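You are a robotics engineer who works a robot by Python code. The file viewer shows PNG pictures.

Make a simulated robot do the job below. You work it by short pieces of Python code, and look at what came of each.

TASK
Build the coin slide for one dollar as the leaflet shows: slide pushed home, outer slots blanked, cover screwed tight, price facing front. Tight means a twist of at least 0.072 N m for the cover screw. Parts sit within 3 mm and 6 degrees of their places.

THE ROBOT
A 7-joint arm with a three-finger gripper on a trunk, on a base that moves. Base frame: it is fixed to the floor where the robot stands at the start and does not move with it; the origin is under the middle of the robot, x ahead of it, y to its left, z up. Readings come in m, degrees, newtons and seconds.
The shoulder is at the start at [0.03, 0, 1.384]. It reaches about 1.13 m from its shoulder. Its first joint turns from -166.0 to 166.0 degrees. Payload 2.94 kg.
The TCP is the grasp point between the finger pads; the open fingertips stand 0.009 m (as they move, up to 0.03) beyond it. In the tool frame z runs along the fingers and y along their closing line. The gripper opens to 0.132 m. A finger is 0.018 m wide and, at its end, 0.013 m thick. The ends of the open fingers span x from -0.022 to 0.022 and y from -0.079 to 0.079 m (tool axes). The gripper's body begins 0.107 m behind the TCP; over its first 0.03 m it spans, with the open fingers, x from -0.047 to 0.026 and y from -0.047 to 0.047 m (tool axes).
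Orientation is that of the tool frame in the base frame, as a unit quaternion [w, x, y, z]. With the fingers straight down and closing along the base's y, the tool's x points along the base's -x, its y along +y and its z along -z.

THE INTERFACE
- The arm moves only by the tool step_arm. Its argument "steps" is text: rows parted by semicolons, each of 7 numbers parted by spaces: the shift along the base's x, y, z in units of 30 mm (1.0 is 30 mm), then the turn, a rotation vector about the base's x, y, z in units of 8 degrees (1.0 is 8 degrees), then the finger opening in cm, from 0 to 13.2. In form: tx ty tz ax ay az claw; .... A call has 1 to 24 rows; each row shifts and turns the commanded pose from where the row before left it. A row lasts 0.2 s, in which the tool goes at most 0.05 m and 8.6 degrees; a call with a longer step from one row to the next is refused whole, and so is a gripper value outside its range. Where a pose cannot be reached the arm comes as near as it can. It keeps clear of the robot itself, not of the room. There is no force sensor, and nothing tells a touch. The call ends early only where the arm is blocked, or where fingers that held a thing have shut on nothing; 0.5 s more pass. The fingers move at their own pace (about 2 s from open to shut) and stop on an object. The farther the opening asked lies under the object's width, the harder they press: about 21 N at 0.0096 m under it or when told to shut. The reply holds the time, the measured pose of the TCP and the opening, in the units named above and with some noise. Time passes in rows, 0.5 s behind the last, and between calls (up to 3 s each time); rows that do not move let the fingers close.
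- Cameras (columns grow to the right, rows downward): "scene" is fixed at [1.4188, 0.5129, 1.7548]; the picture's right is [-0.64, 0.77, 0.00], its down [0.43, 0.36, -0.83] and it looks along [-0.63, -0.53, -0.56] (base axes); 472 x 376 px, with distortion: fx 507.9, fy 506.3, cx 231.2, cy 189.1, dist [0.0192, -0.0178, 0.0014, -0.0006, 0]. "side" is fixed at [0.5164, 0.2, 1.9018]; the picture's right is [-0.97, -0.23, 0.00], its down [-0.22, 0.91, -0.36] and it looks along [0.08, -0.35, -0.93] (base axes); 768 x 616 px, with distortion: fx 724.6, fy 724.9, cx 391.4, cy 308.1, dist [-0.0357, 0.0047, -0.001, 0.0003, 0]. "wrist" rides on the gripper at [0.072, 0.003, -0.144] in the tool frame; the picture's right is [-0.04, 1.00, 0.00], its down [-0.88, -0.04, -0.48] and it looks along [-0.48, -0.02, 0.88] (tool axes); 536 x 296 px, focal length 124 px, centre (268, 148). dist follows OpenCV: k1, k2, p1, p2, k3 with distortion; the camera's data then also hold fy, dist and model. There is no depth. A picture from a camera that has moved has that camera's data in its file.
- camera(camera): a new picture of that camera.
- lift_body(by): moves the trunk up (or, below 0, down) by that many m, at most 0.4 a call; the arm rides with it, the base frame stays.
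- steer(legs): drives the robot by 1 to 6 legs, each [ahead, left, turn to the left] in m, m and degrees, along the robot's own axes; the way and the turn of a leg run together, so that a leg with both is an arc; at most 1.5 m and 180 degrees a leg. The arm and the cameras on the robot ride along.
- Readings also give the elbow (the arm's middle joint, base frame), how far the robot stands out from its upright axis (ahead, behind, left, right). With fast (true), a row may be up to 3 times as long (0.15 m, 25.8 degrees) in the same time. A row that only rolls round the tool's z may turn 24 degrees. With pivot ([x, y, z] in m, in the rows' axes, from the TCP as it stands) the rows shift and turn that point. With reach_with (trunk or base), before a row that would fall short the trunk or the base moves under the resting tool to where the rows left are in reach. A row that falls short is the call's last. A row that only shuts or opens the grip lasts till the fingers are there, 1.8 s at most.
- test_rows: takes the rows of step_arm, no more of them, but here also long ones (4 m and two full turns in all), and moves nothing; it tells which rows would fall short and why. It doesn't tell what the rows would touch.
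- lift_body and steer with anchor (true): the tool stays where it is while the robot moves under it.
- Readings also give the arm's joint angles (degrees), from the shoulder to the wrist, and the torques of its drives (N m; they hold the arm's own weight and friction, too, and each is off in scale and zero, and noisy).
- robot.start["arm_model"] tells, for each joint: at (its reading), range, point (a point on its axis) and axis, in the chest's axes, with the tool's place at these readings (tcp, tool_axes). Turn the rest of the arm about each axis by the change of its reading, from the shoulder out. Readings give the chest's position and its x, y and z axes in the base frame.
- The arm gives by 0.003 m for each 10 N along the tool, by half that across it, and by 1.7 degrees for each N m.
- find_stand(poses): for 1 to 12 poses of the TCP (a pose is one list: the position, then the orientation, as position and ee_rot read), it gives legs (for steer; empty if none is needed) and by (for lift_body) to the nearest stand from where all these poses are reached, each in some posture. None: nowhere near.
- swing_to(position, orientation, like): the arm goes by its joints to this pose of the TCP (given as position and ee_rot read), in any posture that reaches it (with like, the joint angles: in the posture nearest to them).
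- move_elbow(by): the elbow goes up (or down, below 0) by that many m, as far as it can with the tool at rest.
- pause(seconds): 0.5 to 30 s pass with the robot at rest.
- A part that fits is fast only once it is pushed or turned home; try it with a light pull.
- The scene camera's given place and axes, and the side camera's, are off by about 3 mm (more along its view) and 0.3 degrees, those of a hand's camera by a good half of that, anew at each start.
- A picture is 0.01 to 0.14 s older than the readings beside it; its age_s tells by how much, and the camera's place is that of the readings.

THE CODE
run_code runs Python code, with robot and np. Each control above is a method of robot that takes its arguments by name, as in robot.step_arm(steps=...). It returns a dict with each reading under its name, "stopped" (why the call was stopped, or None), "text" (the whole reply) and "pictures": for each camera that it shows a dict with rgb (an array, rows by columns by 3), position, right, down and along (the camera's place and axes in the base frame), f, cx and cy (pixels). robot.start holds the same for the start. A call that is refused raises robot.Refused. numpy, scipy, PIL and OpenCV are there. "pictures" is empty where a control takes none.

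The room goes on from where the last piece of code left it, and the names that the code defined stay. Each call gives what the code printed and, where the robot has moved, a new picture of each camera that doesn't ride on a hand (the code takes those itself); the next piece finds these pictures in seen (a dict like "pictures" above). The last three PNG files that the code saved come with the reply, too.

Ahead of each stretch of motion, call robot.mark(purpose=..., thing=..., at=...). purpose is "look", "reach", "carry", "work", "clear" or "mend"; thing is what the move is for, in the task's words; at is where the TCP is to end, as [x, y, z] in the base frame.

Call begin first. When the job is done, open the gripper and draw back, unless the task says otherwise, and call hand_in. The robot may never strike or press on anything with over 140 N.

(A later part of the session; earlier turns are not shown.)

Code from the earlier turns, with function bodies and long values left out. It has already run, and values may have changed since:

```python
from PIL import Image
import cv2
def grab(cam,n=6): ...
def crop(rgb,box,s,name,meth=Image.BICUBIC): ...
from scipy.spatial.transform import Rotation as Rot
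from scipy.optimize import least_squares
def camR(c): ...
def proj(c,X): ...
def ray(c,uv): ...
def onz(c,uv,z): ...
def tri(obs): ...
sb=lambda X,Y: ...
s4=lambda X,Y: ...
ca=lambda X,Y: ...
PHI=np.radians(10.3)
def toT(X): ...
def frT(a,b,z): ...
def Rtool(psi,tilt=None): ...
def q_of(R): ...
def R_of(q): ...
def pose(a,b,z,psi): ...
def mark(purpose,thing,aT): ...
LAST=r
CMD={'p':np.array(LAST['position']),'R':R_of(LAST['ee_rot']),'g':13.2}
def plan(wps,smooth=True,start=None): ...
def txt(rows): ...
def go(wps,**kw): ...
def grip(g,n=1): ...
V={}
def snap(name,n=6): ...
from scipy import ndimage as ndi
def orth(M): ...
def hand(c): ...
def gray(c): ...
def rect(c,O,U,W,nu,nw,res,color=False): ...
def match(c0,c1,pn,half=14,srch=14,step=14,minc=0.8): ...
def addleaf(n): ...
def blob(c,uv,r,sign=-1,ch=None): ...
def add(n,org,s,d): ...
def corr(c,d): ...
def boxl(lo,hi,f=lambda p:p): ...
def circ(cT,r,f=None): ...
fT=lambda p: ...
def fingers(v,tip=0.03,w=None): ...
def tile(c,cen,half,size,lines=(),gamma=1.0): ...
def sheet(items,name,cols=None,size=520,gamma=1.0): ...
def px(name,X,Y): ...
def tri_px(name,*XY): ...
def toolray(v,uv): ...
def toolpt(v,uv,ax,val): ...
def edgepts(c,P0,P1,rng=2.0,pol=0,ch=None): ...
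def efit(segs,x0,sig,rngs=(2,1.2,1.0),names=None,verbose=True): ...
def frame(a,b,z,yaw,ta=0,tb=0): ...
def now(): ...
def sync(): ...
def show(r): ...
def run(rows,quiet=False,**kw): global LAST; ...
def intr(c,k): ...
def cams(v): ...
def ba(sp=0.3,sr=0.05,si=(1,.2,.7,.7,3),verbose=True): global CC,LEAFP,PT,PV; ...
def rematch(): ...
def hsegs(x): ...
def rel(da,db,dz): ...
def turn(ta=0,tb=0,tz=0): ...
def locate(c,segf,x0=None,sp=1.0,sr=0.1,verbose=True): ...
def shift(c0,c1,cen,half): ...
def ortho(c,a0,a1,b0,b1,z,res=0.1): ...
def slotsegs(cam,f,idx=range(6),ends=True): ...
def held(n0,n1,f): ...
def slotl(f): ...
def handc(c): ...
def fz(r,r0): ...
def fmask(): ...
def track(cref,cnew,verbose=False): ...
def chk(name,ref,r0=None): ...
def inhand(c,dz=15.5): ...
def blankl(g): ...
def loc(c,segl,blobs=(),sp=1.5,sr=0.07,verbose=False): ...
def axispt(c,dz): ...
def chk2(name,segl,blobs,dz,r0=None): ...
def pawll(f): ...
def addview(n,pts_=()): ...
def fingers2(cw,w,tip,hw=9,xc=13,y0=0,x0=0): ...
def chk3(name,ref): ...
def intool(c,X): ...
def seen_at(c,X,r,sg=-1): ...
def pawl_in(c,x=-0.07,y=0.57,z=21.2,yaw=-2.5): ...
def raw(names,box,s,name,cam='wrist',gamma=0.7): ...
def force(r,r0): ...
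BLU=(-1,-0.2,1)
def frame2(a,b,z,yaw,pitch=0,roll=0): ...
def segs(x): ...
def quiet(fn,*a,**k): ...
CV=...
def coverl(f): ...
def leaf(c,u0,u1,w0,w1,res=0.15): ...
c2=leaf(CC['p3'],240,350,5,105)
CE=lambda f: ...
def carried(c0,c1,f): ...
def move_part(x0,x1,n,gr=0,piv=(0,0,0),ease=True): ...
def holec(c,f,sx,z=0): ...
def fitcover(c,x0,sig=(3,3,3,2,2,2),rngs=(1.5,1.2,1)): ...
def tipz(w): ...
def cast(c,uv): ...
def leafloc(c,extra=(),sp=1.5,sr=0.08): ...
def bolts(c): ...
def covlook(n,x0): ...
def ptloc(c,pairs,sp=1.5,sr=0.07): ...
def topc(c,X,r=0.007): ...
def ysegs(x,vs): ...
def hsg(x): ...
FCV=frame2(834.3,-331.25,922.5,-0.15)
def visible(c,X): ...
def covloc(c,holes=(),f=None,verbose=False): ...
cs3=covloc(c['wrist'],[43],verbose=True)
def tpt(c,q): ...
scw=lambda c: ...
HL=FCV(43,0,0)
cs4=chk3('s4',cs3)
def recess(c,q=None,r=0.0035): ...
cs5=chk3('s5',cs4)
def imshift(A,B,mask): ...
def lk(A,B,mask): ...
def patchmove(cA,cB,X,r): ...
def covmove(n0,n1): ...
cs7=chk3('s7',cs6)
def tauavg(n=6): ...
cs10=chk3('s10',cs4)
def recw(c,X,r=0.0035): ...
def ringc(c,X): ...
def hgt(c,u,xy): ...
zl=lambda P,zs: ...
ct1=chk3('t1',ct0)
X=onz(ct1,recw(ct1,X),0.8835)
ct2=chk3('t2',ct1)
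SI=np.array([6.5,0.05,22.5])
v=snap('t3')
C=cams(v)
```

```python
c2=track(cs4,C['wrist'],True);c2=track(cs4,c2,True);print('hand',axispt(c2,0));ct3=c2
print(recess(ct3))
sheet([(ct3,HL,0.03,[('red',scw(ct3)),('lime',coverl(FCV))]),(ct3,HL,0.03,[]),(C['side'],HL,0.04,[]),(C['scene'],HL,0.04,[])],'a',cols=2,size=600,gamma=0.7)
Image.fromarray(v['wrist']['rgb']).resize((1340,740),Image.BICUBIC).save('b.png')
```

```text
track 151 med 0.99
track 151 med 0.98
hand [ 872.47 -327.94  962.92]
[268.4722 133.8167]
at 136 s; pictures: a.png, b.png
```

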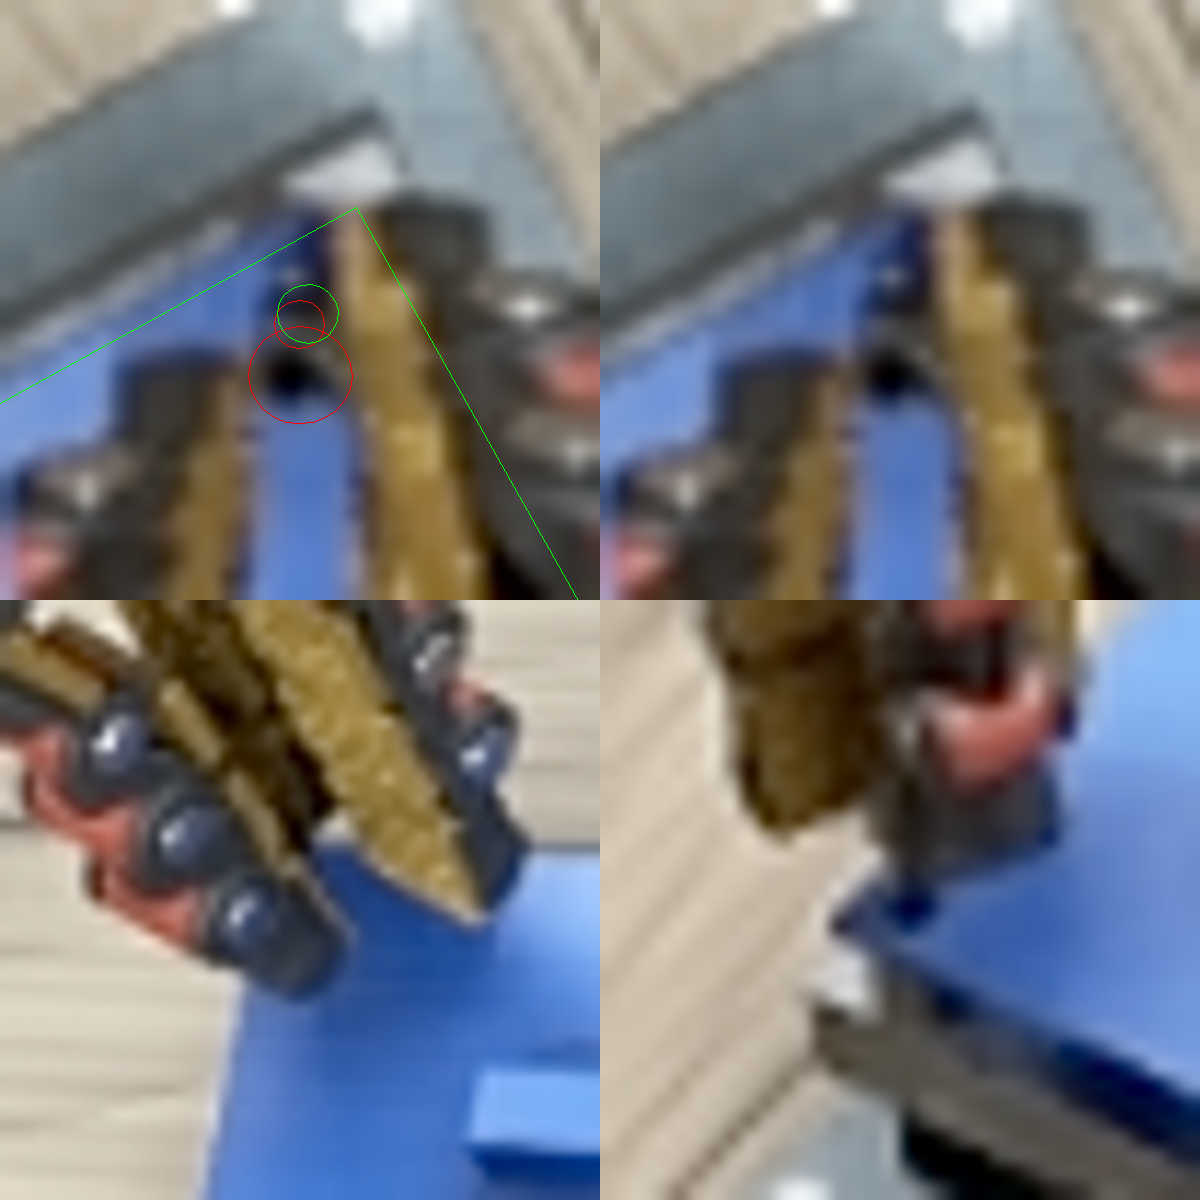

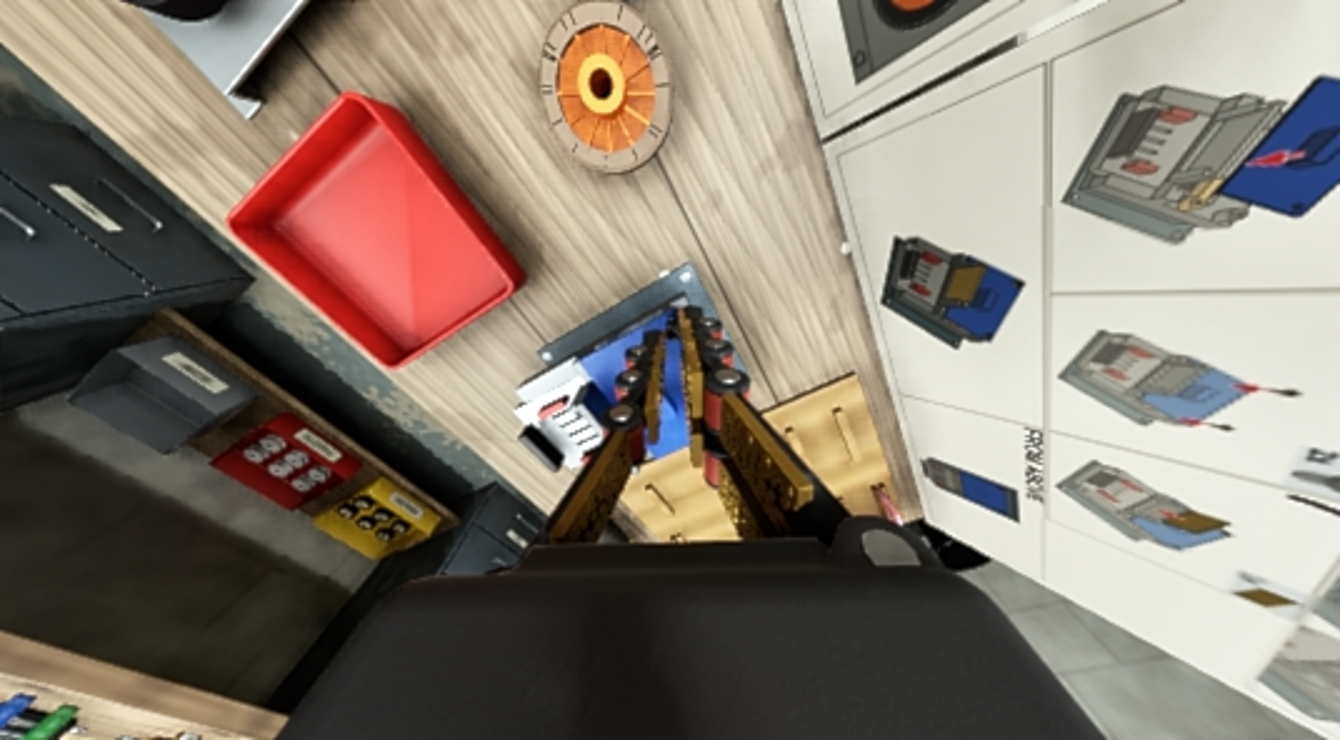

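```python
print({k:(1000*toT(p)).round(1) for k,p in PT.items()}); print(CV)
for c in (cs4,cs3,ct3):
    for k,p in PT.items():
        if visible(c,p):
            u=blob(c,proj(c,p)[0],0.005*c['f']/((p-c['position'])@camR(c)[2]),1);print(k,u.round(1),(1000*toT(onz(c,u,p[2])-p)).round(2))
    print()
C4=cams(V['s4'])
f4=fingers2(cs4,9.3,26.0);f3=fingers2(ct3,9.3,26.0)
sheet([(C4['side'],tpt(cs4,[0,0,0]),0.05,[('red',f4)]),(C['side'],tpt(ct3,[0,0,0]),0.05,[('red',f3)]),(C4['scene'],tpt(cs4,[0,0,0]),0.05,[('red',f4)]),(C['scene'],tpt(ct3,[0,0,0]),0.05,[('red',f3)])],'a',cols=2,size=600,gamma=0.7)
```

```text
{'bossL': array([ 877.5, -331.2,  918.8]), 'bossR': array([ 791.4, -331. ,  919.5]), 'pin': array([ 791.7, -292.9,  918.1]), 'railL_front_out': array([ 884.7, -200.4,  904.7]), 'covL': array([ 722.3, -253.9,  874.1]), 'covR': array([ 636.7, -247.3,  875.5]), 'covFL': array([ 734.2, -189. ,  884.2]), 'scr1': array([ 600.4, -292.6,  880.7]), 'scr2': array([ 550.3, -292.6,  879.9]), 'boardFL': array([ 738.8, -170.2,  868.6]), 'boardFR': array([ 520.8, -171.3,  866.1]), 'boardBL': array([ 739. , -437.7,  869.2]), 'slideFL': array([ 711.9, -275.9,  888.3]), 'slideFR': array([ 640.8, -276.5,  889.1]), 'slideBL': array([ 712.4, -405.2,  889.8]), 'pawlhole': array([ 620.5, -374.7,  880.1]), 'boltBR': array([ 782.5, -349.1,  867.7]), 'boltFR': array([ 782. , -215.2,  868. ]), 'speck': array([ 844.4, -459.7,  862.4]), 'slideBR': array([ 640.6, -405. ,  889.8]), 'baseBR': array([ 774.7, -356.4,  865.3]), 'baseFR': array([ 775.1, -207.8,  865.1]), 'covBL': array([ 728.3, -263.1,  872.2])}
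[ 679.1825 -250.3455  875.8411   -4.4552    7.7799    1.0508  100.7945   -9.2251   67.4168    2.8391]
bossL [236.3  75.2] [-2.85 -3.9   0.  ]
railL_front_out [171.7 123. ] [-3.21 -1.82  0.  ]
boardBL [330.7 115.2] [-1.9  4.1  0. ]
slideBL [326.5 134.6] [ 4.39 -3.78  0.  ]
pawlhole [324.1 173.6] [2.01 2.16 0.  ]
boltFR [228.  153.8] [-4.82 -1.59  0.  ]
speck [320.1  44.7] [1.11 1.38 0.  ]
slideBR [339.8 166.2] [-7.33 -2.25  0.  ]

bossL [237.6  74.6] [-2.36 -4.12  0.  ]
railL_front_out [173.8 122.7] [-3.76 -2.44  0.  ]
boardBL [331.5 114.7] [-1.98  3.78  0.  ]
slideBL [326.8 133.5] [ 5.98 -3.63  0.  ]
pawlhole [324.8 172.9] [1.92 1.7  0.  ]
boltFR [229.4 153.2] [-5.24 -2.37  0.  ]
speck [320.9  43.9] [1.7  1.32 0.  ]
slideBR [340.  165.6] [-7.12 -1.72  0.  ]

railL_front_out [209.4 156.3] [-2.43 -3.26  0.  ]
boardBL [340.9 151.9] [-0.06  5.08  0.  ]
slideBL [338.3 172.3] [-5.2  -3.23  0.  ]
speck [337.9  99.3] [2.86 1.38 0.  ]
slideBR [344.2 191. ] [ 2.72 -0.54  0.  ]
at 136 s; pictures: a.png
```

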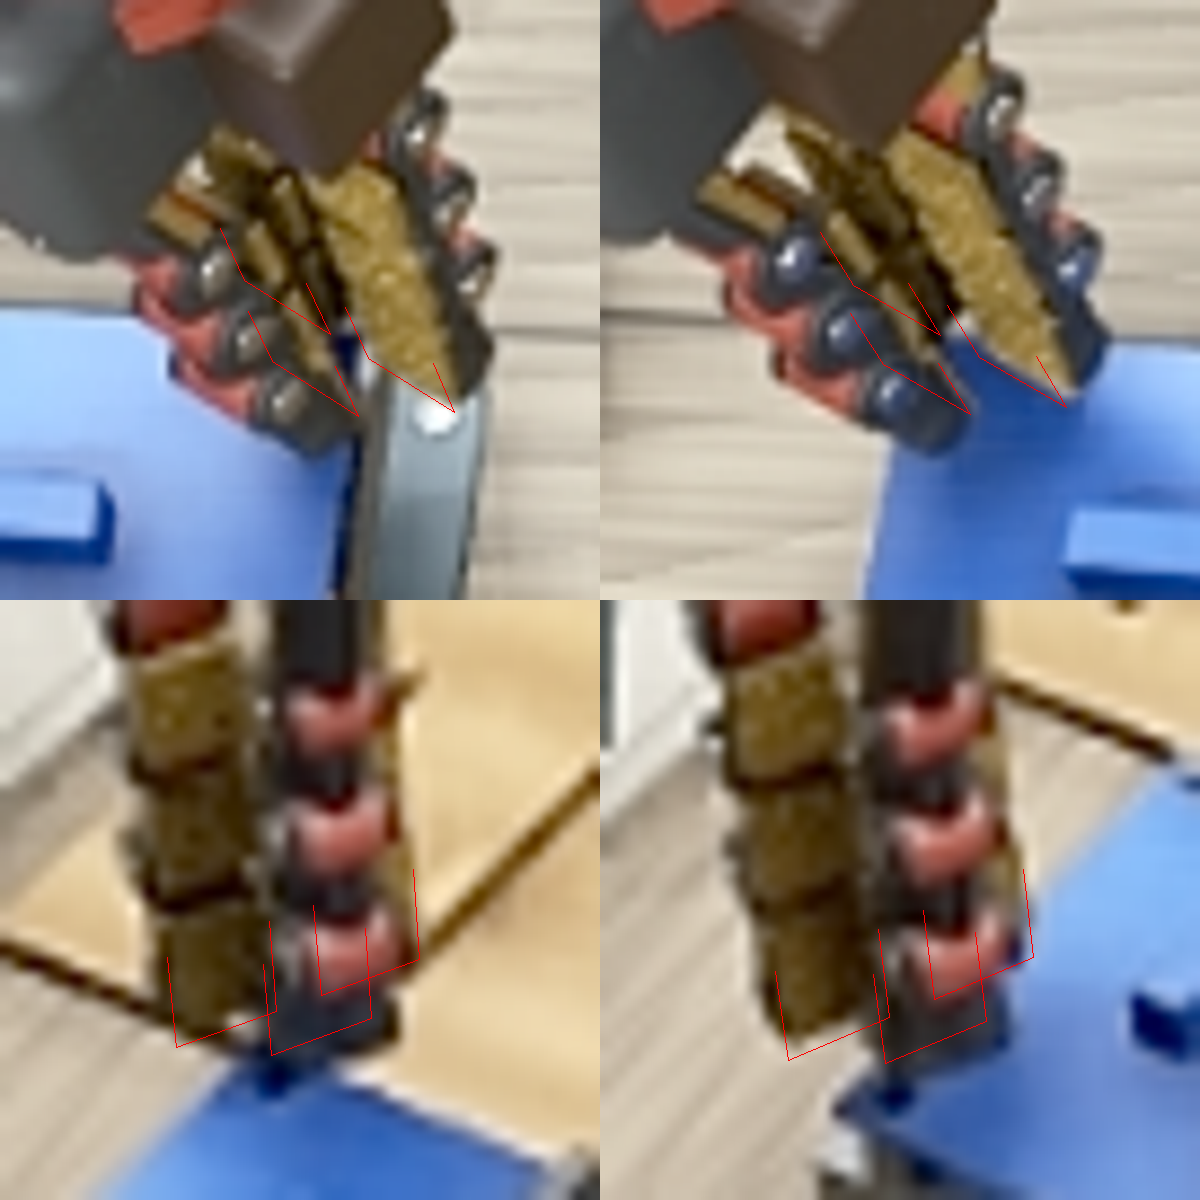

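```python
bw=lambda c,p,r=0.0045:blob(c,proj(c,p)[0],r*c['f']/((p-c['position'])@camR(c)[2]),1)
BL=frT(.8863,-.3494,.8678);FL=frT(.8868,-.2155,.8678)
for c in(cs3,cs4,cs10):
    print([(1000*toT(onz(c,bw(c,p),p[2]))).round(2) for p in(BL,PT['boltBR'],PT['speck'])])
print([(1000*toT(onz(ct3,bw(ct3,p),p[2]))).round(2) for p in(BL,FL,PT['speck'])])
for n,vv in V.items():
    if 'cw' in vv:
        c=vv['cw'];out=[]
        for p in(BL,FL):
            if visible(c,p) and toT(c['position'])[0]>0.86: out.append((1000*toT(onz(c,bw(c,p),p[2]))).round(1))
        if out: print(n,out)
cl=leafloc(C['wrist']);print('leafloc',axispt(cl,0),[(1000*toT(onz(cl,bw(cl,p),p[2]))).round(2) for p in(BL,FL,PT['speck'])])
cl4=leafloc(cams(V['s4'])['wrist']);print('leafloc s4',axispt(cl4,0),axispt(cs4,0))
for c in(ct3,cl):
    e=edgepts(c,FCV(50.1,3,-2.6),FCV(50.1,60,-2.6),2.5,0,BLU);print(np.array([1000*toT(onz(c,u,.9225-.0026))[0] for u in e]).round(1))
print(1000*toT(FCV(50.1,3,-2.6)),1000*toT(FCV(50.1,60,-2.6)))
raw(['t3'],(205,95,295,160),16,'c','wrist',0.7)
```

```text
[array([ 886.05, -349.11,  867.8 ]), array([ 784.11, -349.36,  867.65]), array([ 846.1 , -458.37,  862.42])]
[array([ 886.1 , -349.31,  867.8 ]), array([ 784.  , -349.18,  867.65]), array([ 845.51, -458.3 ,  862.42])]
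[array([ 886.07, -349.25,  867.8 ]), array([ 784.1 , -349.1 ,  867.65]), array([ 845.81, -458.62,  862.42])]
[array([ 888.44, -348.74,  867.8 ]), array([ 888.75, -215.09,  867.8 ]), array([ 847.31, -458.16,  862.42])]
b7 [array([ 886.1, -348.5,  867.8])]
b8 [array([ 885.4, -349.4,  867.8])]
b9 [array([ 886.4, -349.5,  867.8])]
b10 [array([ 886.1, -349.9,  867.8])]
b11 [array([ 886.3, -349.9,  867.8])]
b12 [array([ 886.3, -349.7,  867.8])]
leafloc [ 871.52 -328.9   964.33] [array([ 886.92, -349.23,  867.8 ]), array([ 887.13, -214.51,  867.8 ]), array([ 845.67, -459.07,  862.42])]
leafloc s4 [ 785.55 -327.91  961.13] [ 785.78 -327.54  959.9 ]
[886.  885.8 885.7 885.9 886.  886.2 886.1 886.1 886.3 886.3 886.9 887.1 886.8 886.6 886.4 886.9 887.3]
[884.5 884.3 884.2 884.4 884.6 884.7 884.5 884.8 884.7 885.2 885.6 885.4 885.1 884.9 885.3 885.8]
[ 884.4077 -328.3812  919.9   ] [ 884.5569 -271.3814  919.9   ]
at 136 s; pictures: c.png
```

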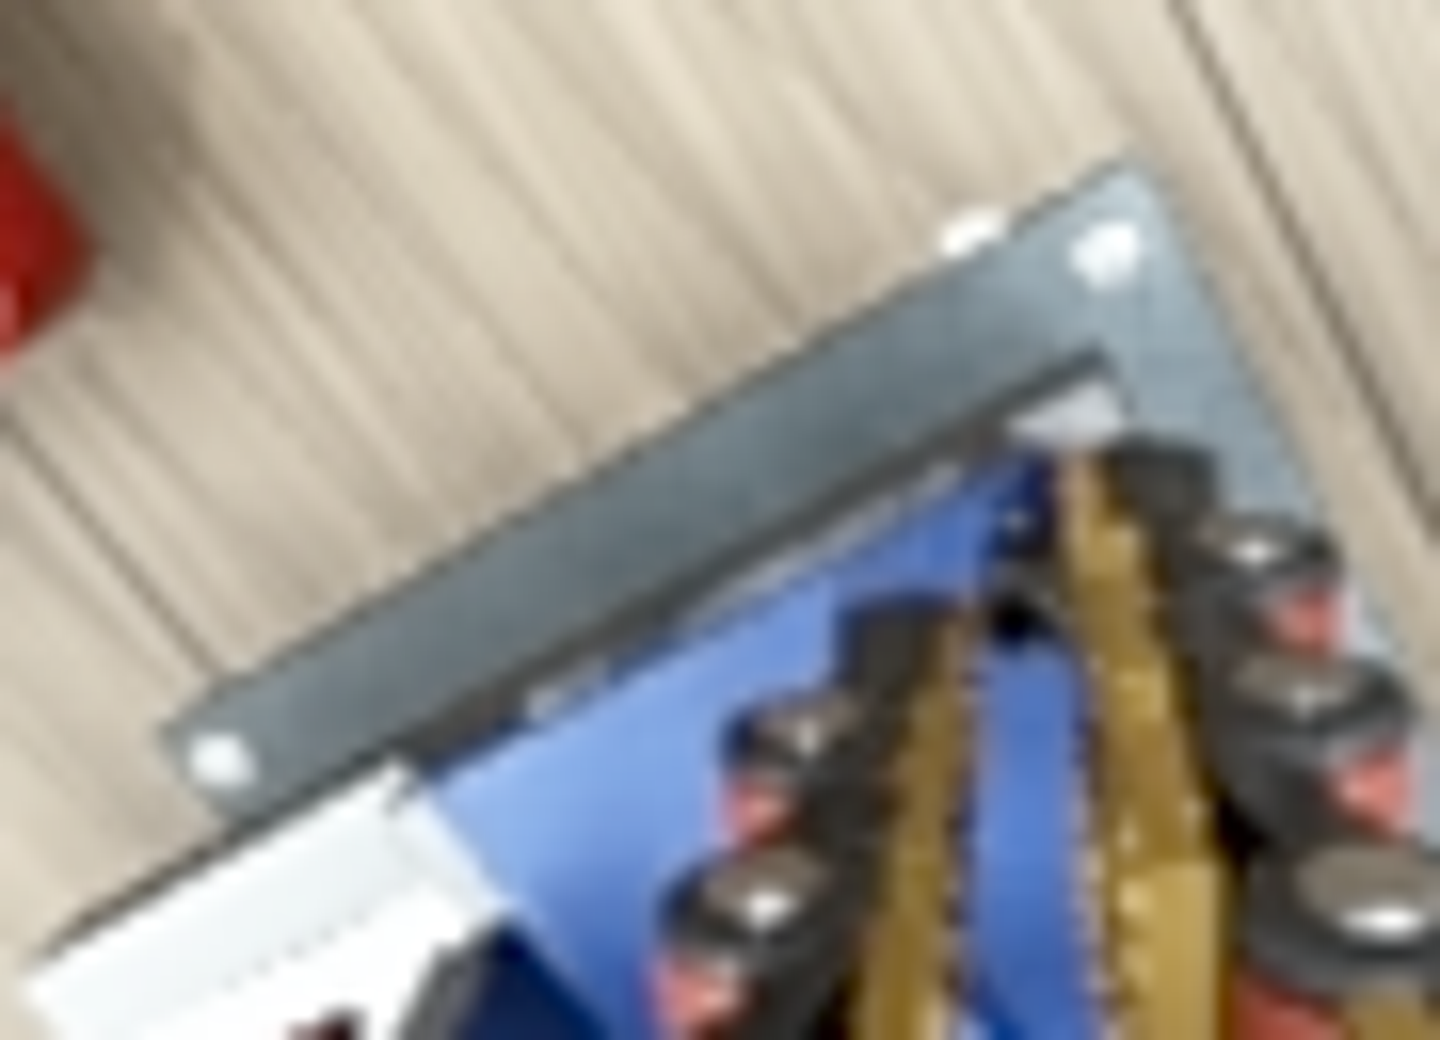

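```python
BL=frT(.8862,-.3493,.8678);FL=frT(.8865,-.2151,.8678)
ct3=leafloc(C['wrist'],[(BL,bw(cl,BL)),(FL,bw(cl,FL))]*3);print(axispt(ct3,0))
ct3=dict(ct3);ct3['position']=ct3['position']+frT(*(np.array([871.0,-328.6,963.6])-axispt(ct3,0))/1000)
print([(1000*toT(onz(ct3,bw(ct3,p),p[2]))).round(2) for p in(BL,FL,PT['speck'])]);print('tip',1000*toT(tpt(ct3,SI+[0,0,14])))
R0=LAST
r=run([np.r_[frT(0.0005,0.0004,-0.0004),0,0,0,0]]+[np.r_[frT(0,0,-0.001),0,0,0,0]]*6)
ct4=chk3('t4',ct3)
print('top',1000*toT(tpt(ct4,SI)),'fz',fz(r,R0),'recess',recess(ct3),recess(ct4))
def covmove2(n0,n1):
    for cam in('side','scene'):
        A=cams(V[n0])[cam];B=cams(V[n1])[cam]
        print(cam,{k:patchmove(A,B,FCV(*p),r).tolist() for k,p,r in[('Rscrew',(-43,0,6),5),('handle',(-2,32,8),9),('Rfront',(-50,64,0),4)]})
covmove2('t3','t4')
raw(['t3','t4'],(245,110,295,155),15,'c','wrist',0.6)
```

```text
[ 871.21 -329.03  964.06]
[array([ 886.53, -349.  ,  867.8 ]), array([ 886.7 , -214.72,  867.8 ]), array([ 845.43, -458.57,  862.42])]
tip [ 876.7474 -331.523   927.0948]
t 137.2 hand [ 871.78 -328.35  957.9 ] psi 152.62 zaxis [-0.0018  0.0025 -1.    ] w 0.0088 stop None
   q [   5.    61.4    1.8   84.2    0.3   32.4 -168.2] tau [  0.8  -34.26 -20.21  -7.86   0.41  -0.05  -0.08]
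   hand-cmd mm [-0.32 -1.05 -1.2 ] deg [ 0.14  0.1  -0.38]  hand-read [0.8 1.6 1.7]
track 112 med 0.06
   TRUE hand [ 871.23 -327.83  958.27] true-cmd [-0.87 -0.53 -0.83]
top [ 876.9814 -330.8099  935.762 ] fz -0.5272733499612631 recess [268.4722 133.8167] [268.4116 133.87  ]
side {'Rscrew': [-0.0, 0.0], 'handle': [-0.01, 0.02], 'Rfront': [0.0, 0.0]}
scene {'Rscrew': [-0.0, 0.0], 'handle': [0.03, -0.04], 'Rfront': [0.01, -0.0]}
at 137 s; pictures: scene, side, c.png
```

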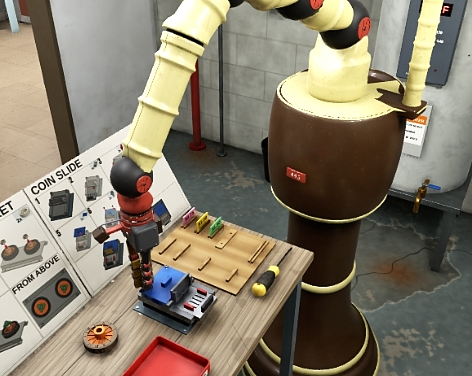

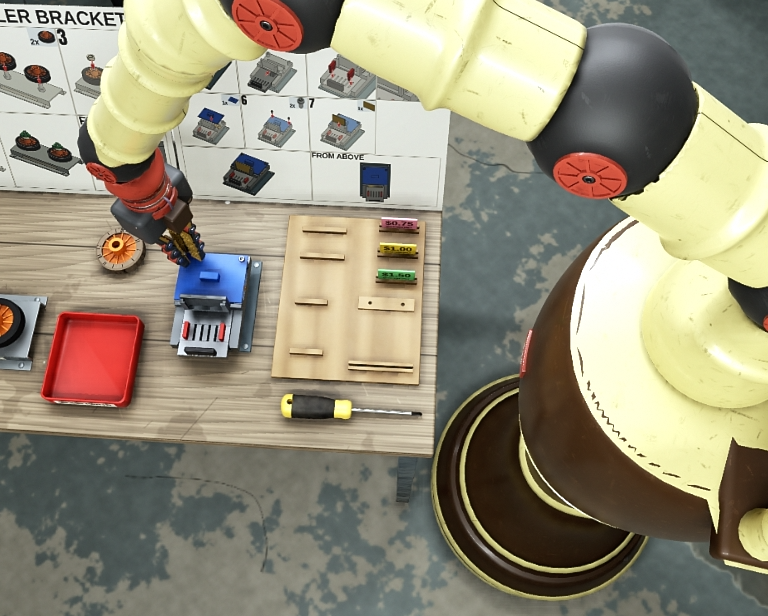

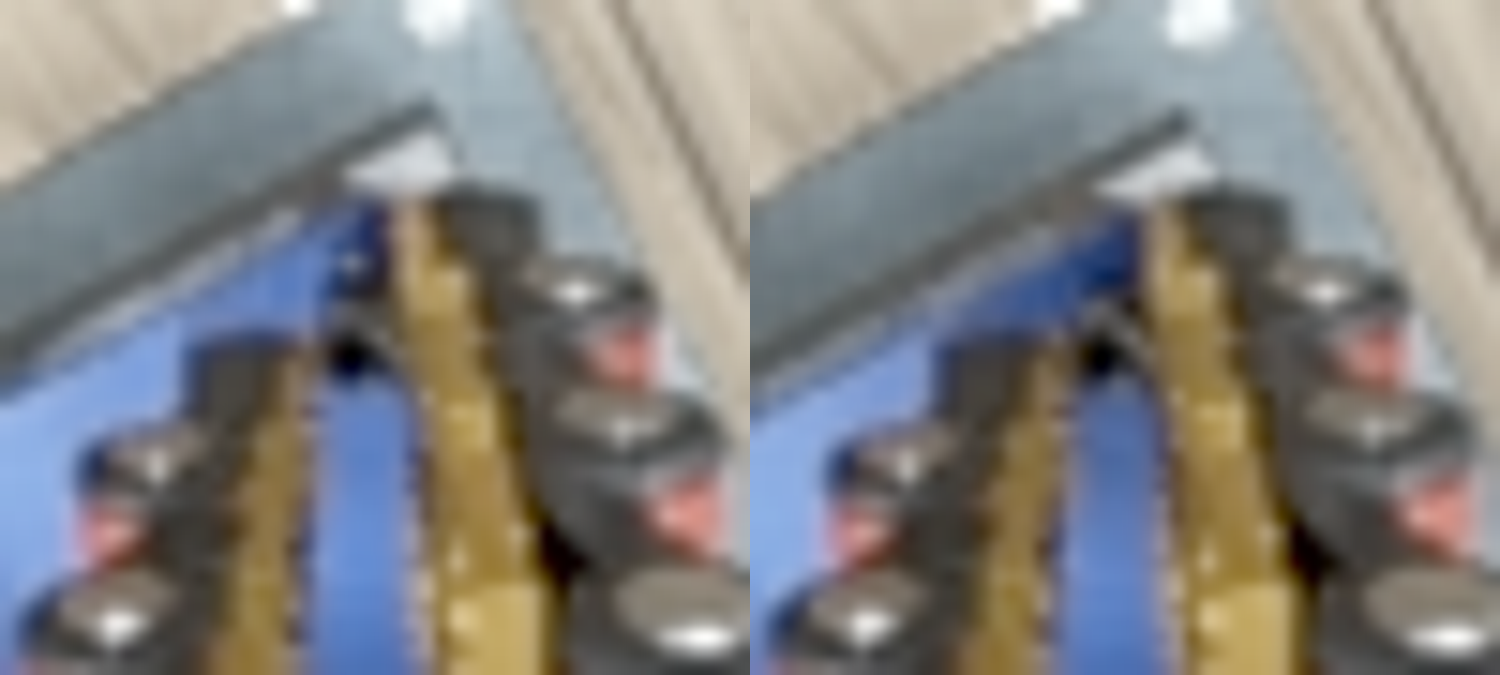

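```python
Rf=dict(R0);Rf['joint torques']=np.mean([V[n]['r']['joint torques'] for n in('t3','t4')],0)
r=run([np.r_[frT(0.0002,-0.0001,-0.0006),0,0,0,0]]+[np.r_[frT(0,0,-0.001),0,0,0,0]]*6)
ct5=chk3('t5',ct4)
print('top',1000*toT(tpt(ct5,SI)),'fz',fz(r,Rf),'recess',recess(ct5))
covmove2('t3','t5')
raw(['t4','t5'],(245,110,295,155),15,'c','wrist',0.6)
```

```text
t 138.7 hand [ 870.5  -328.89  952.47] psi 152.67 zaxis [-0.0014  0.0024 -1.    ] w 0.0088 stop None
   q [   5.    61.9    1.9   83.7    0.4   32.2 -168.4] tau [  0.85 -31.79 -19.66  -7.94   0.    -0.45  -0.02]
   hand-cmd mm [-1.8  -1.49 -0.03] deg [ 0.14  0.08 -0.33]  hand-read [-1.  -1.1  1.2]
track 111 med 0.06
   TRUE hand [ 871.55 -328.04  952.61] true-cmd [-0.75 -0.64  0.11]
top [ 877.3073 -330.9961  930.1004] fz 2.2546859854111836 recess [267.9013 134.1928]
side {'Rscrew': [0.0, -0.0], 'handle': [-0.04, 0.05], 'Rfront': [-0.01, -0.04]}
scene {'Rscrew': [0.0, 0.01], 'handle': [0.01, -0.06], 'Rfront': [-0.01, -0.01]}
at 139 s; pictures: scene, side, c.png
```

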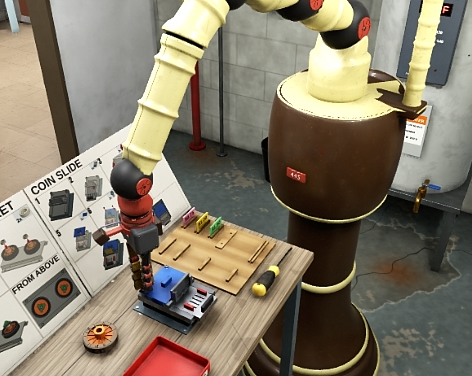

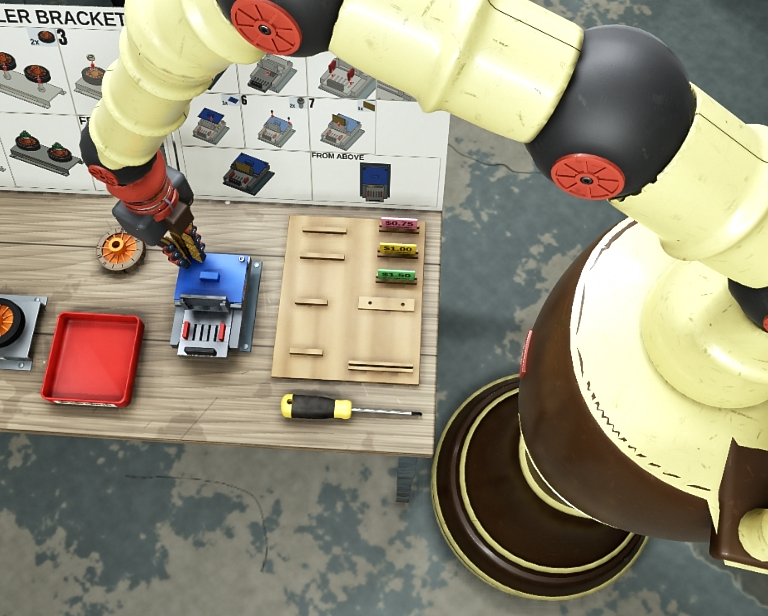

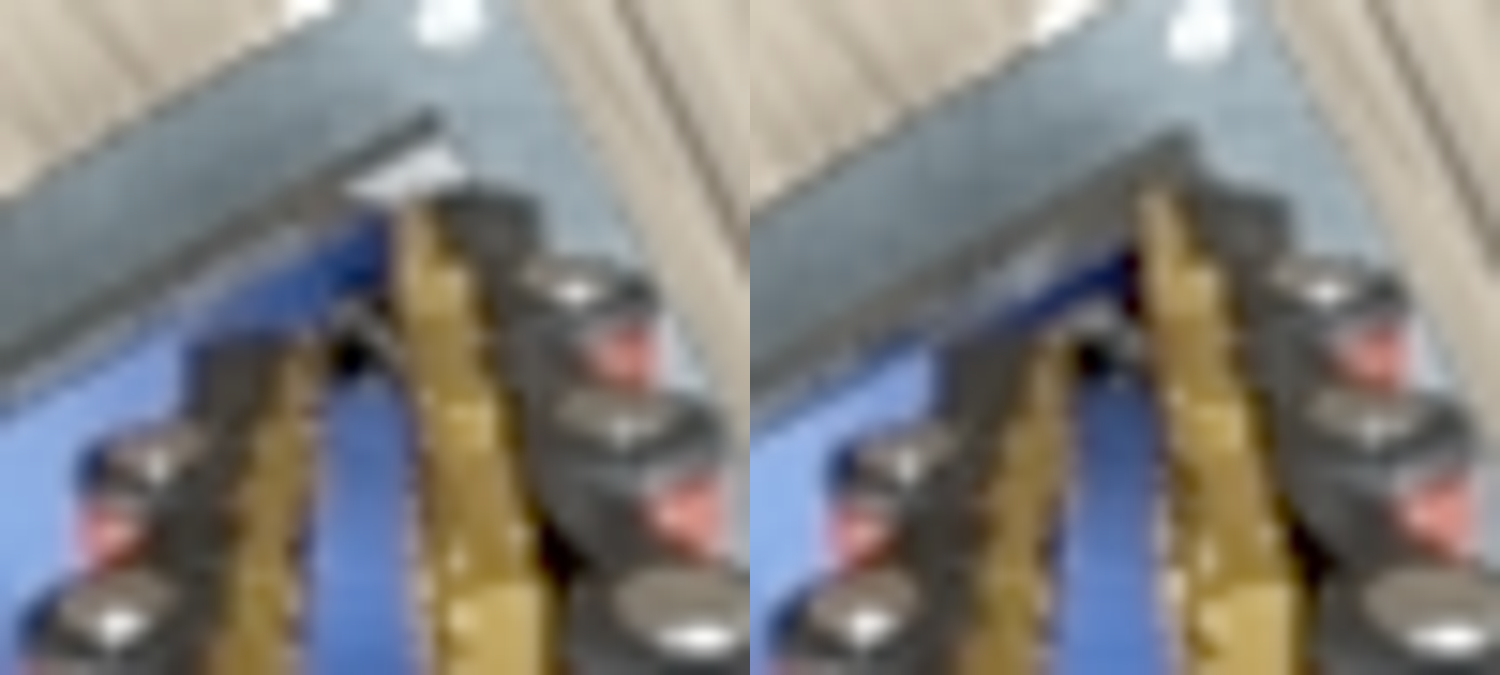

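```python
def psi_cmd():
    M=CMD['R'].as_matrix();return np.degrees(np.arctan2(-M[1,0],-M[0,0])-PHI)
def spin(deg,g,off=(6.5,0),shift=(0,0,0),step=20,R=None):
    """rows that turn by deg about the vertical through the tool point off (mm), with a steady shift (T mm)"""
    R=R or CMD['R'];n=max(2,int(np.ceil(abs(deg)/step+1)));w=np.ones(n);w[0]=w[-1]=.5;s=np.r_[0,np.cumsum(w)]/w.sum()
    o=R.apply([off[0]/1000,off[1]/1000,0]);P=np.array([-Rot.from_rotvec([0,0,np.radians(deg*t)]).apply(o)+t*frT(*shift)/1000 for t in s])
    return np.c_[np.diff(P,axis=0),np.zeros((n,2)),np.radians(deg)*np.diff(s),np.full(n,g)]
def endT(rows): return tuple(toT(CMD['p']+np.array(rows)[:,:3].sum(0)))
rows=spin(-336,0,shift=(0.3,0,-1.3))
print(len(rows),robot.test_rows(steps=txt(rows))['text'])
mark('work','cover screw',endT(rows))
r=run(rows,fast=True)
v=snap('t6');C=cams(v);print('fz',fz(r,Rf))
covmove2('t3','t6')
ct6=C['wrist']
sheet([(ct6,HL,0.03,[('red',scw(ct6)),('lime',coverl(FCV))]),(ct6,HL,0.03,[]),(C['side'],HL,0.04,[]),(C['scene'],HL,0.04,[])],'a',cols=2,size=600,gamma=0.7)
Image.fromarray(v['wrist']['rgb']).resize((1340,740),Image.BICUBIC).save('b.png')
```

```text
18 every row is in reach
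t 142.7 hand [ 871.05 -331.22  951.39] psi -183.10 zaxis [-0.008   0.0008 -1.    ] w 0.0088 stop None
   q [  5.1  58.8   9.2  78.6  -0.2  33.5 167.9] tau [  0.01 -30.55 -19.57  -8.15   0.19  -0.87  -0.07]
   hand-cmd mm [-0.85 -1.21  0.19] deg [ 0.05  0.46 -0.1 ]  hand-read [ 0.8 -0.6  0.4]
fz 3.305348666767512
side {'Rscrew': [0.0, 0.0], 'handle': [-0.12, 0.02], 'Rfront': [-0.01, 0.01]}
scene {'Rscrew': [0.0, 0.05], 'handle': [-0.14, -0.04], 'Rfront': [0.01, -0.01]}
at 143 s; pictures: scene, side, a.png, b.png
```

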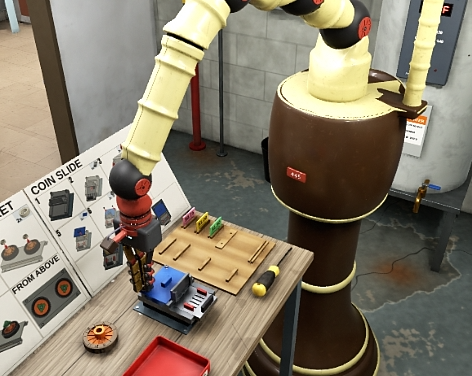

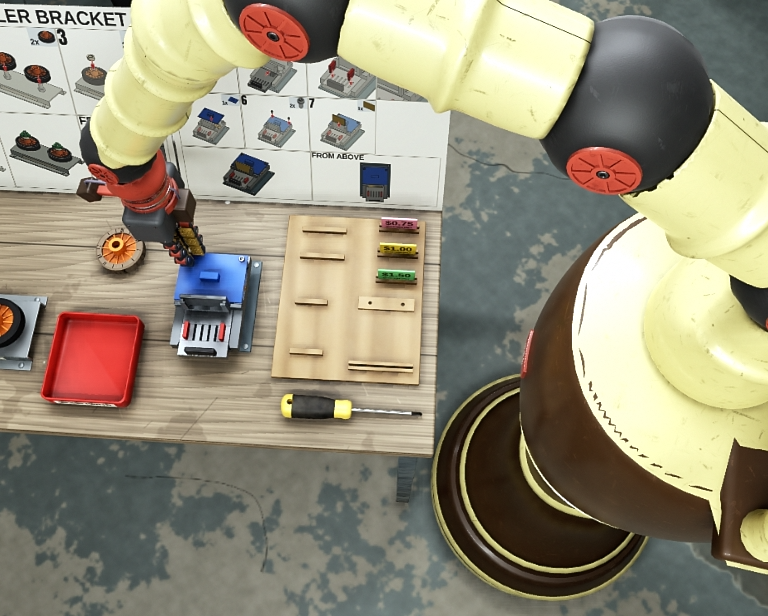

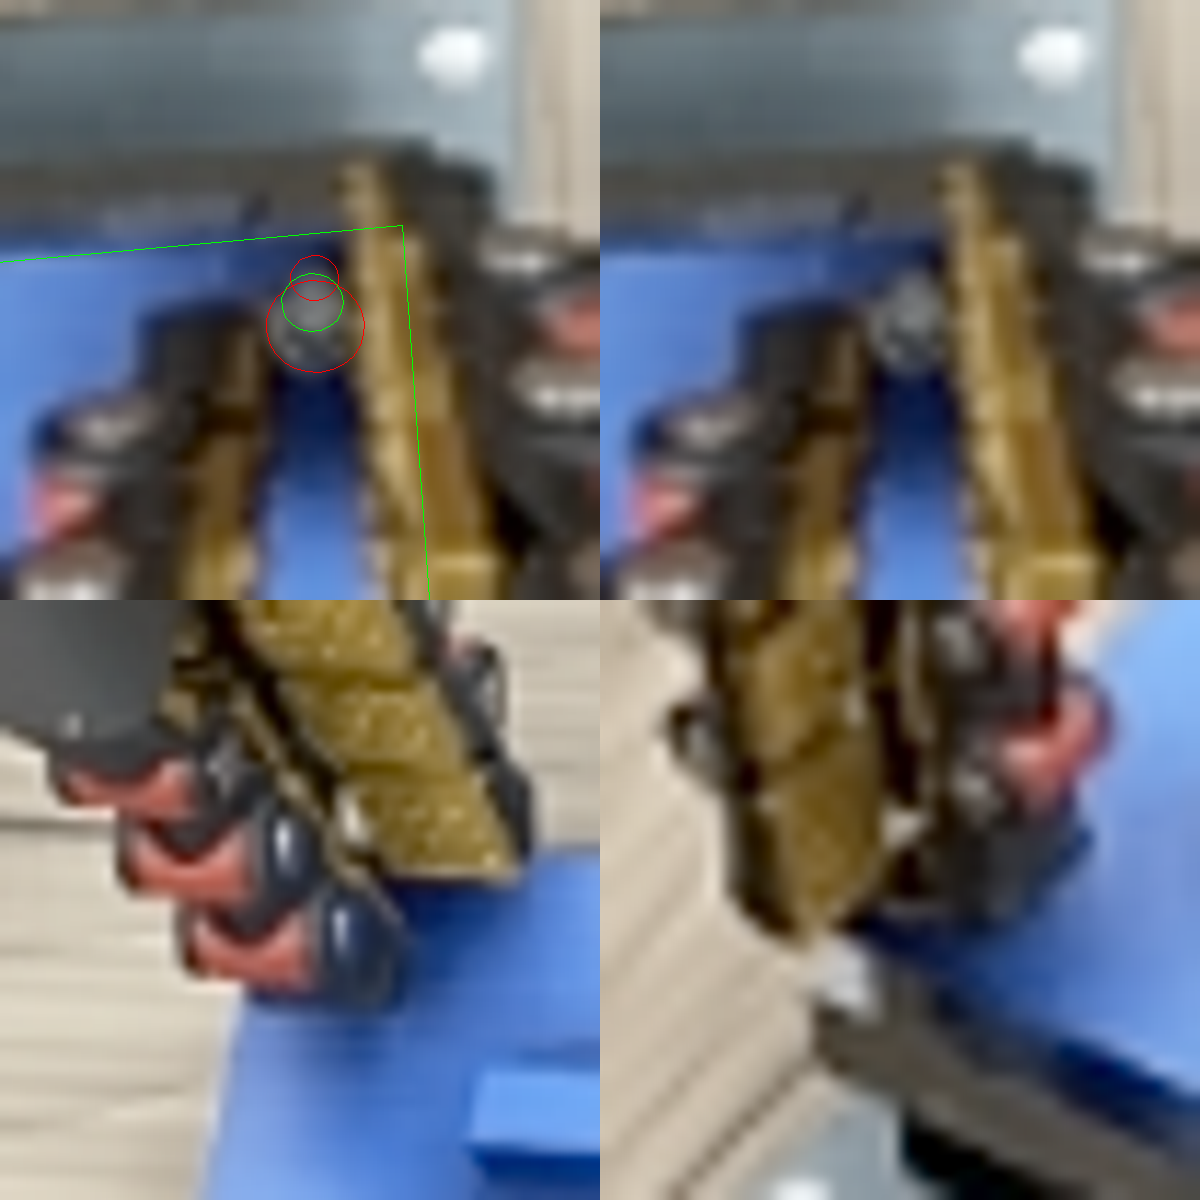

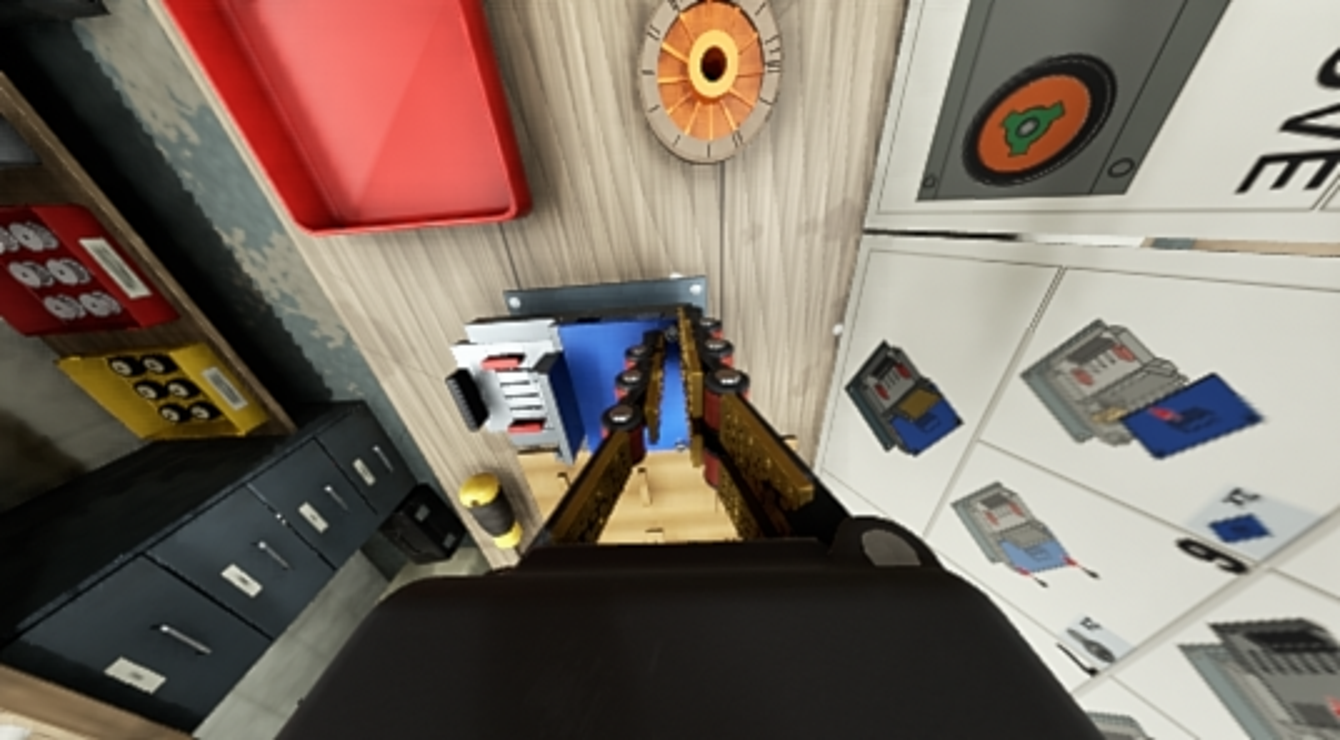

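```python
def track2(cref,cnew,verbose=True):
    """like track, but each patch is warped by its own plane, so the yaw may differ"""
    A=gray(cref).astype(np.uint8);P=cv2.goodFeaturesToTrack(A,400,0.005,5,mask=fmask())[:,0]
    nm=lambda I:(I-cv2.GaussianBlur(I,(0,0),4))/np.sqrt(cv2.GaussianBlur((I-cv2.GaussianBlur(I,(0,0),4))**2,(0,0),6)+100)
    IA=nm(cv2.GaussianBlur(gray(cref).astype(float),(0,0),.8));IB=nm(cv2.GaussianBlur(gray(cnew).astype(float),(0,0),.8));gy,gx=np.gradient(IB)
    F=[]
    for u in P:
        X=[cast(cref,u+.5+d) for d in np.array([[0,0],[1,0],[0,1]])]
        if any(x is None for x in X) or max(np.linalg.norm(X[1]-X[0]),np.linalg.norm(X[2]-X[0]))>0.006: continue
        F.append((u,np.array(X)))
    g=np.mgrid[-5:6,-5:6].reshape(2,-1).T[:,::-1].astype(float);c=cnew;sm=lambda I,U:ndi.map_coordinates(I,[U[:,1],U[:,0]],order=1,mode='nearest')
    for it in range(3):
        O=[]
        for u,X in F:
            if not visible(c,X[0]): continue
            q=proj(c,X)-.5;J=np.stack([q[1]-q[0],q[2]-q[0]],1);T=sm(IA,u+g@np.linalg.inv(J).T);d=q[0].copy()
            for k in range(6):
                U=d+g;G=np.c_[sm(gx,U),sm(gy,U)];Hh=G.T@G;d+=np.linalg.solve(Hh+0.05*np.eye(2),G.T@(T-sm(IB,U)))
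            cc=np.corrcoef(T,sm(IB,d+g))[0,1]
            if cc>0.85 and np.linalg.norm(d-q[0])<3:
                w,E=np.linalg.eigh(Hh);O.append((X[0],d+.5,(E*np.sqrt(w/(w+0.3*w.max()+1))).T))
        XX=np.array([o[0] for o in O]);Q=np.array([o[1] for o in O]);W=np.array([o[2] for o in O])
        def res(x):
            r=np.einsum('nij,nj->ni',W,proj(corr(cnew,x),XX)-Q).ravel()/0.12;return np.r_[np.sign(r)*np.sqrt(2*np.log1p(r*r/2)),x/[1.5,1.5,1.5,.1,.1,.1]]
        s=least_squares(res,np.zeros(6));c=corr(cnew,s.x)
    if verbose: print('track2',len(O),'med',np.median(abs(proj(c,XX)-Q)).round(2),s.x.round(2))
    return c
def hpsi(c): p,M=handc(c);return round(float(np.degrees(np.arctan2(-M[1,0],-M[0,0])-PHI)),3)
ct6=track2(ct5,C['wrist']);print(axispt(ct6,0),axispt(ct6,0)-1000*toT(CMD['p']),'top',1000*toT(tpt(ct6,SI)),hpsi(ct6))
for n,cr in(('t3',cs4),('t4',cs5),('t5',cs7)):
    c=track2(cr,cams(V[n])['wrist']);print(n,axispt(c,0))
c=track2(ct3,cams(V['t5'])['wrist']);print(axispt(c,0))
raw(['t5','t6'],(245,110,295,155),15,'c','wrist',0.55)
```

```text
track2 111 med 0.1 [-1.73 -0.23 -0.52  0.04 -0.47  1.1 ]
[ 871.51 -330.77  951.77] [-0.3905 -0.7592  0.57  ] top [ 877.8156 -330.9751  929.2158] -181.902
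track2 141 med 0.14 [-0.08  0.82  0.26 -0.03 -0.05 -0.  ]
t3 [ 871.97 -328.7   963.2 ]
track2 140 med 0.14 [-0.62  0.48  0.01 -0.22 -0.08  0.08]
t4 [ 872.09 -328.07  957.84]
track2 128 med 0.11 [-1.33 -0.9  -0.44 -0.13  0.03  0.05]
t5 [ 872.37 -328.31  952.26]
track2 146 med 0.05 [-1.21 -0.01 -0.4  -0.07  0.04  0.12]
[ 871.49 -327.92  952.73]
at 143 s; pictures: c.png
```

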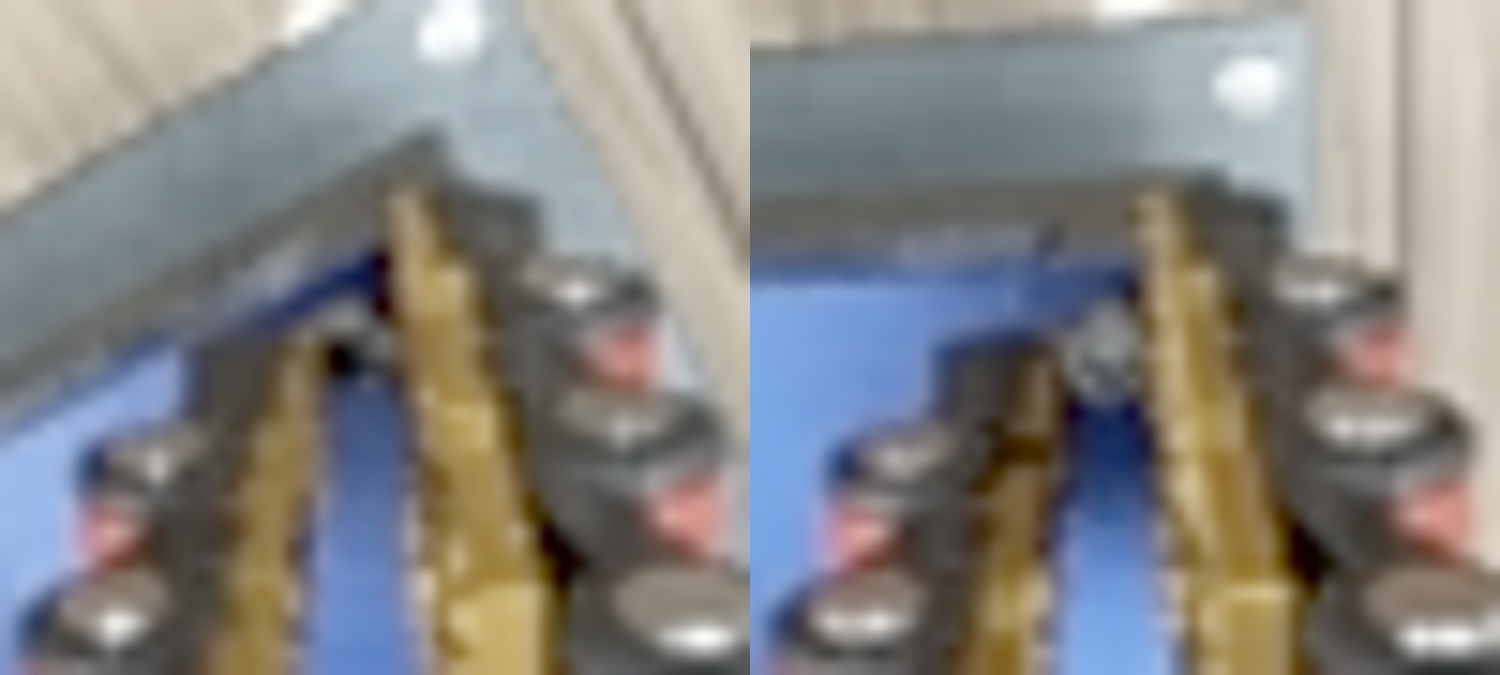

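```python
rows=np.vstack([np.r_[np.zeros(6),1.6],spin(336,1.6,shift=(0.5,0,1.0),step=24)])
rows[1,2]+=0.0008;rows[1:,2]-=0.0008/(len(rows)-1)
mark('work','cover screw',endT(rows))
r=run(rows,fast=True)
def chk4(name,ref):
    v=snap(name,4);c=track2(ref,cams(v)['wrist']);v['cw']=c
    print('   TRUE hand',axispt(c,0),'true-cmd',(axispt(c,0)-1000*toT(CMD['p'])).round(2),'psi',hpsi(c),'cmd',round(psi_cmd(),2),'grip pt',(1000*toT(tpt(c,SI))).round(2));return c
ct7=chk4('t7',ct5);C=cams(V['t7'])
AXL=frT(.8775,-.3310,0)
sheet([(ct7,HL+[0,0,.006],0.02,[('red',zl(AXL,[.9292]))]),(C['side'],HL,0.03,[]),(C['scene'],HL,0.03,[])],'a',size=520,gamma=0.6)
raw(['t5','t7'],(245,110,295,155),15,'c','wrist',0.55)
```

```text
t 146.7 hand [ 872.88 -326.89  951.02] psi 152.89 zaxis [-0.0044 -0.0016 -1.    ] w 0.016 stop None
   q [   4.8   55.9   15.    75.4   -0.2   33.5 -167.9] tau [  0.35 -33.86 -20.1   -7.75   0.12   0.17   0.03]
   hand-cmd mm [-0.22  0.51 -1.18] deg [-0.09  0.25 -0.11]  hand-read [1.2 3.5 0.4]
track2 167 med 0.03 [ 2.29  0.34  0.64 -0.07  0.6  -0.89]
   TRUE hand [ 872.16 -327.26  950.53] true-cmd [-0.94  0.14 -1.67] psi 151.818 cmd 153.0 grip pt [ 877.81 -330.38  928.02]
at 147 s; pictures: scene, side, a.png, c.png
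```

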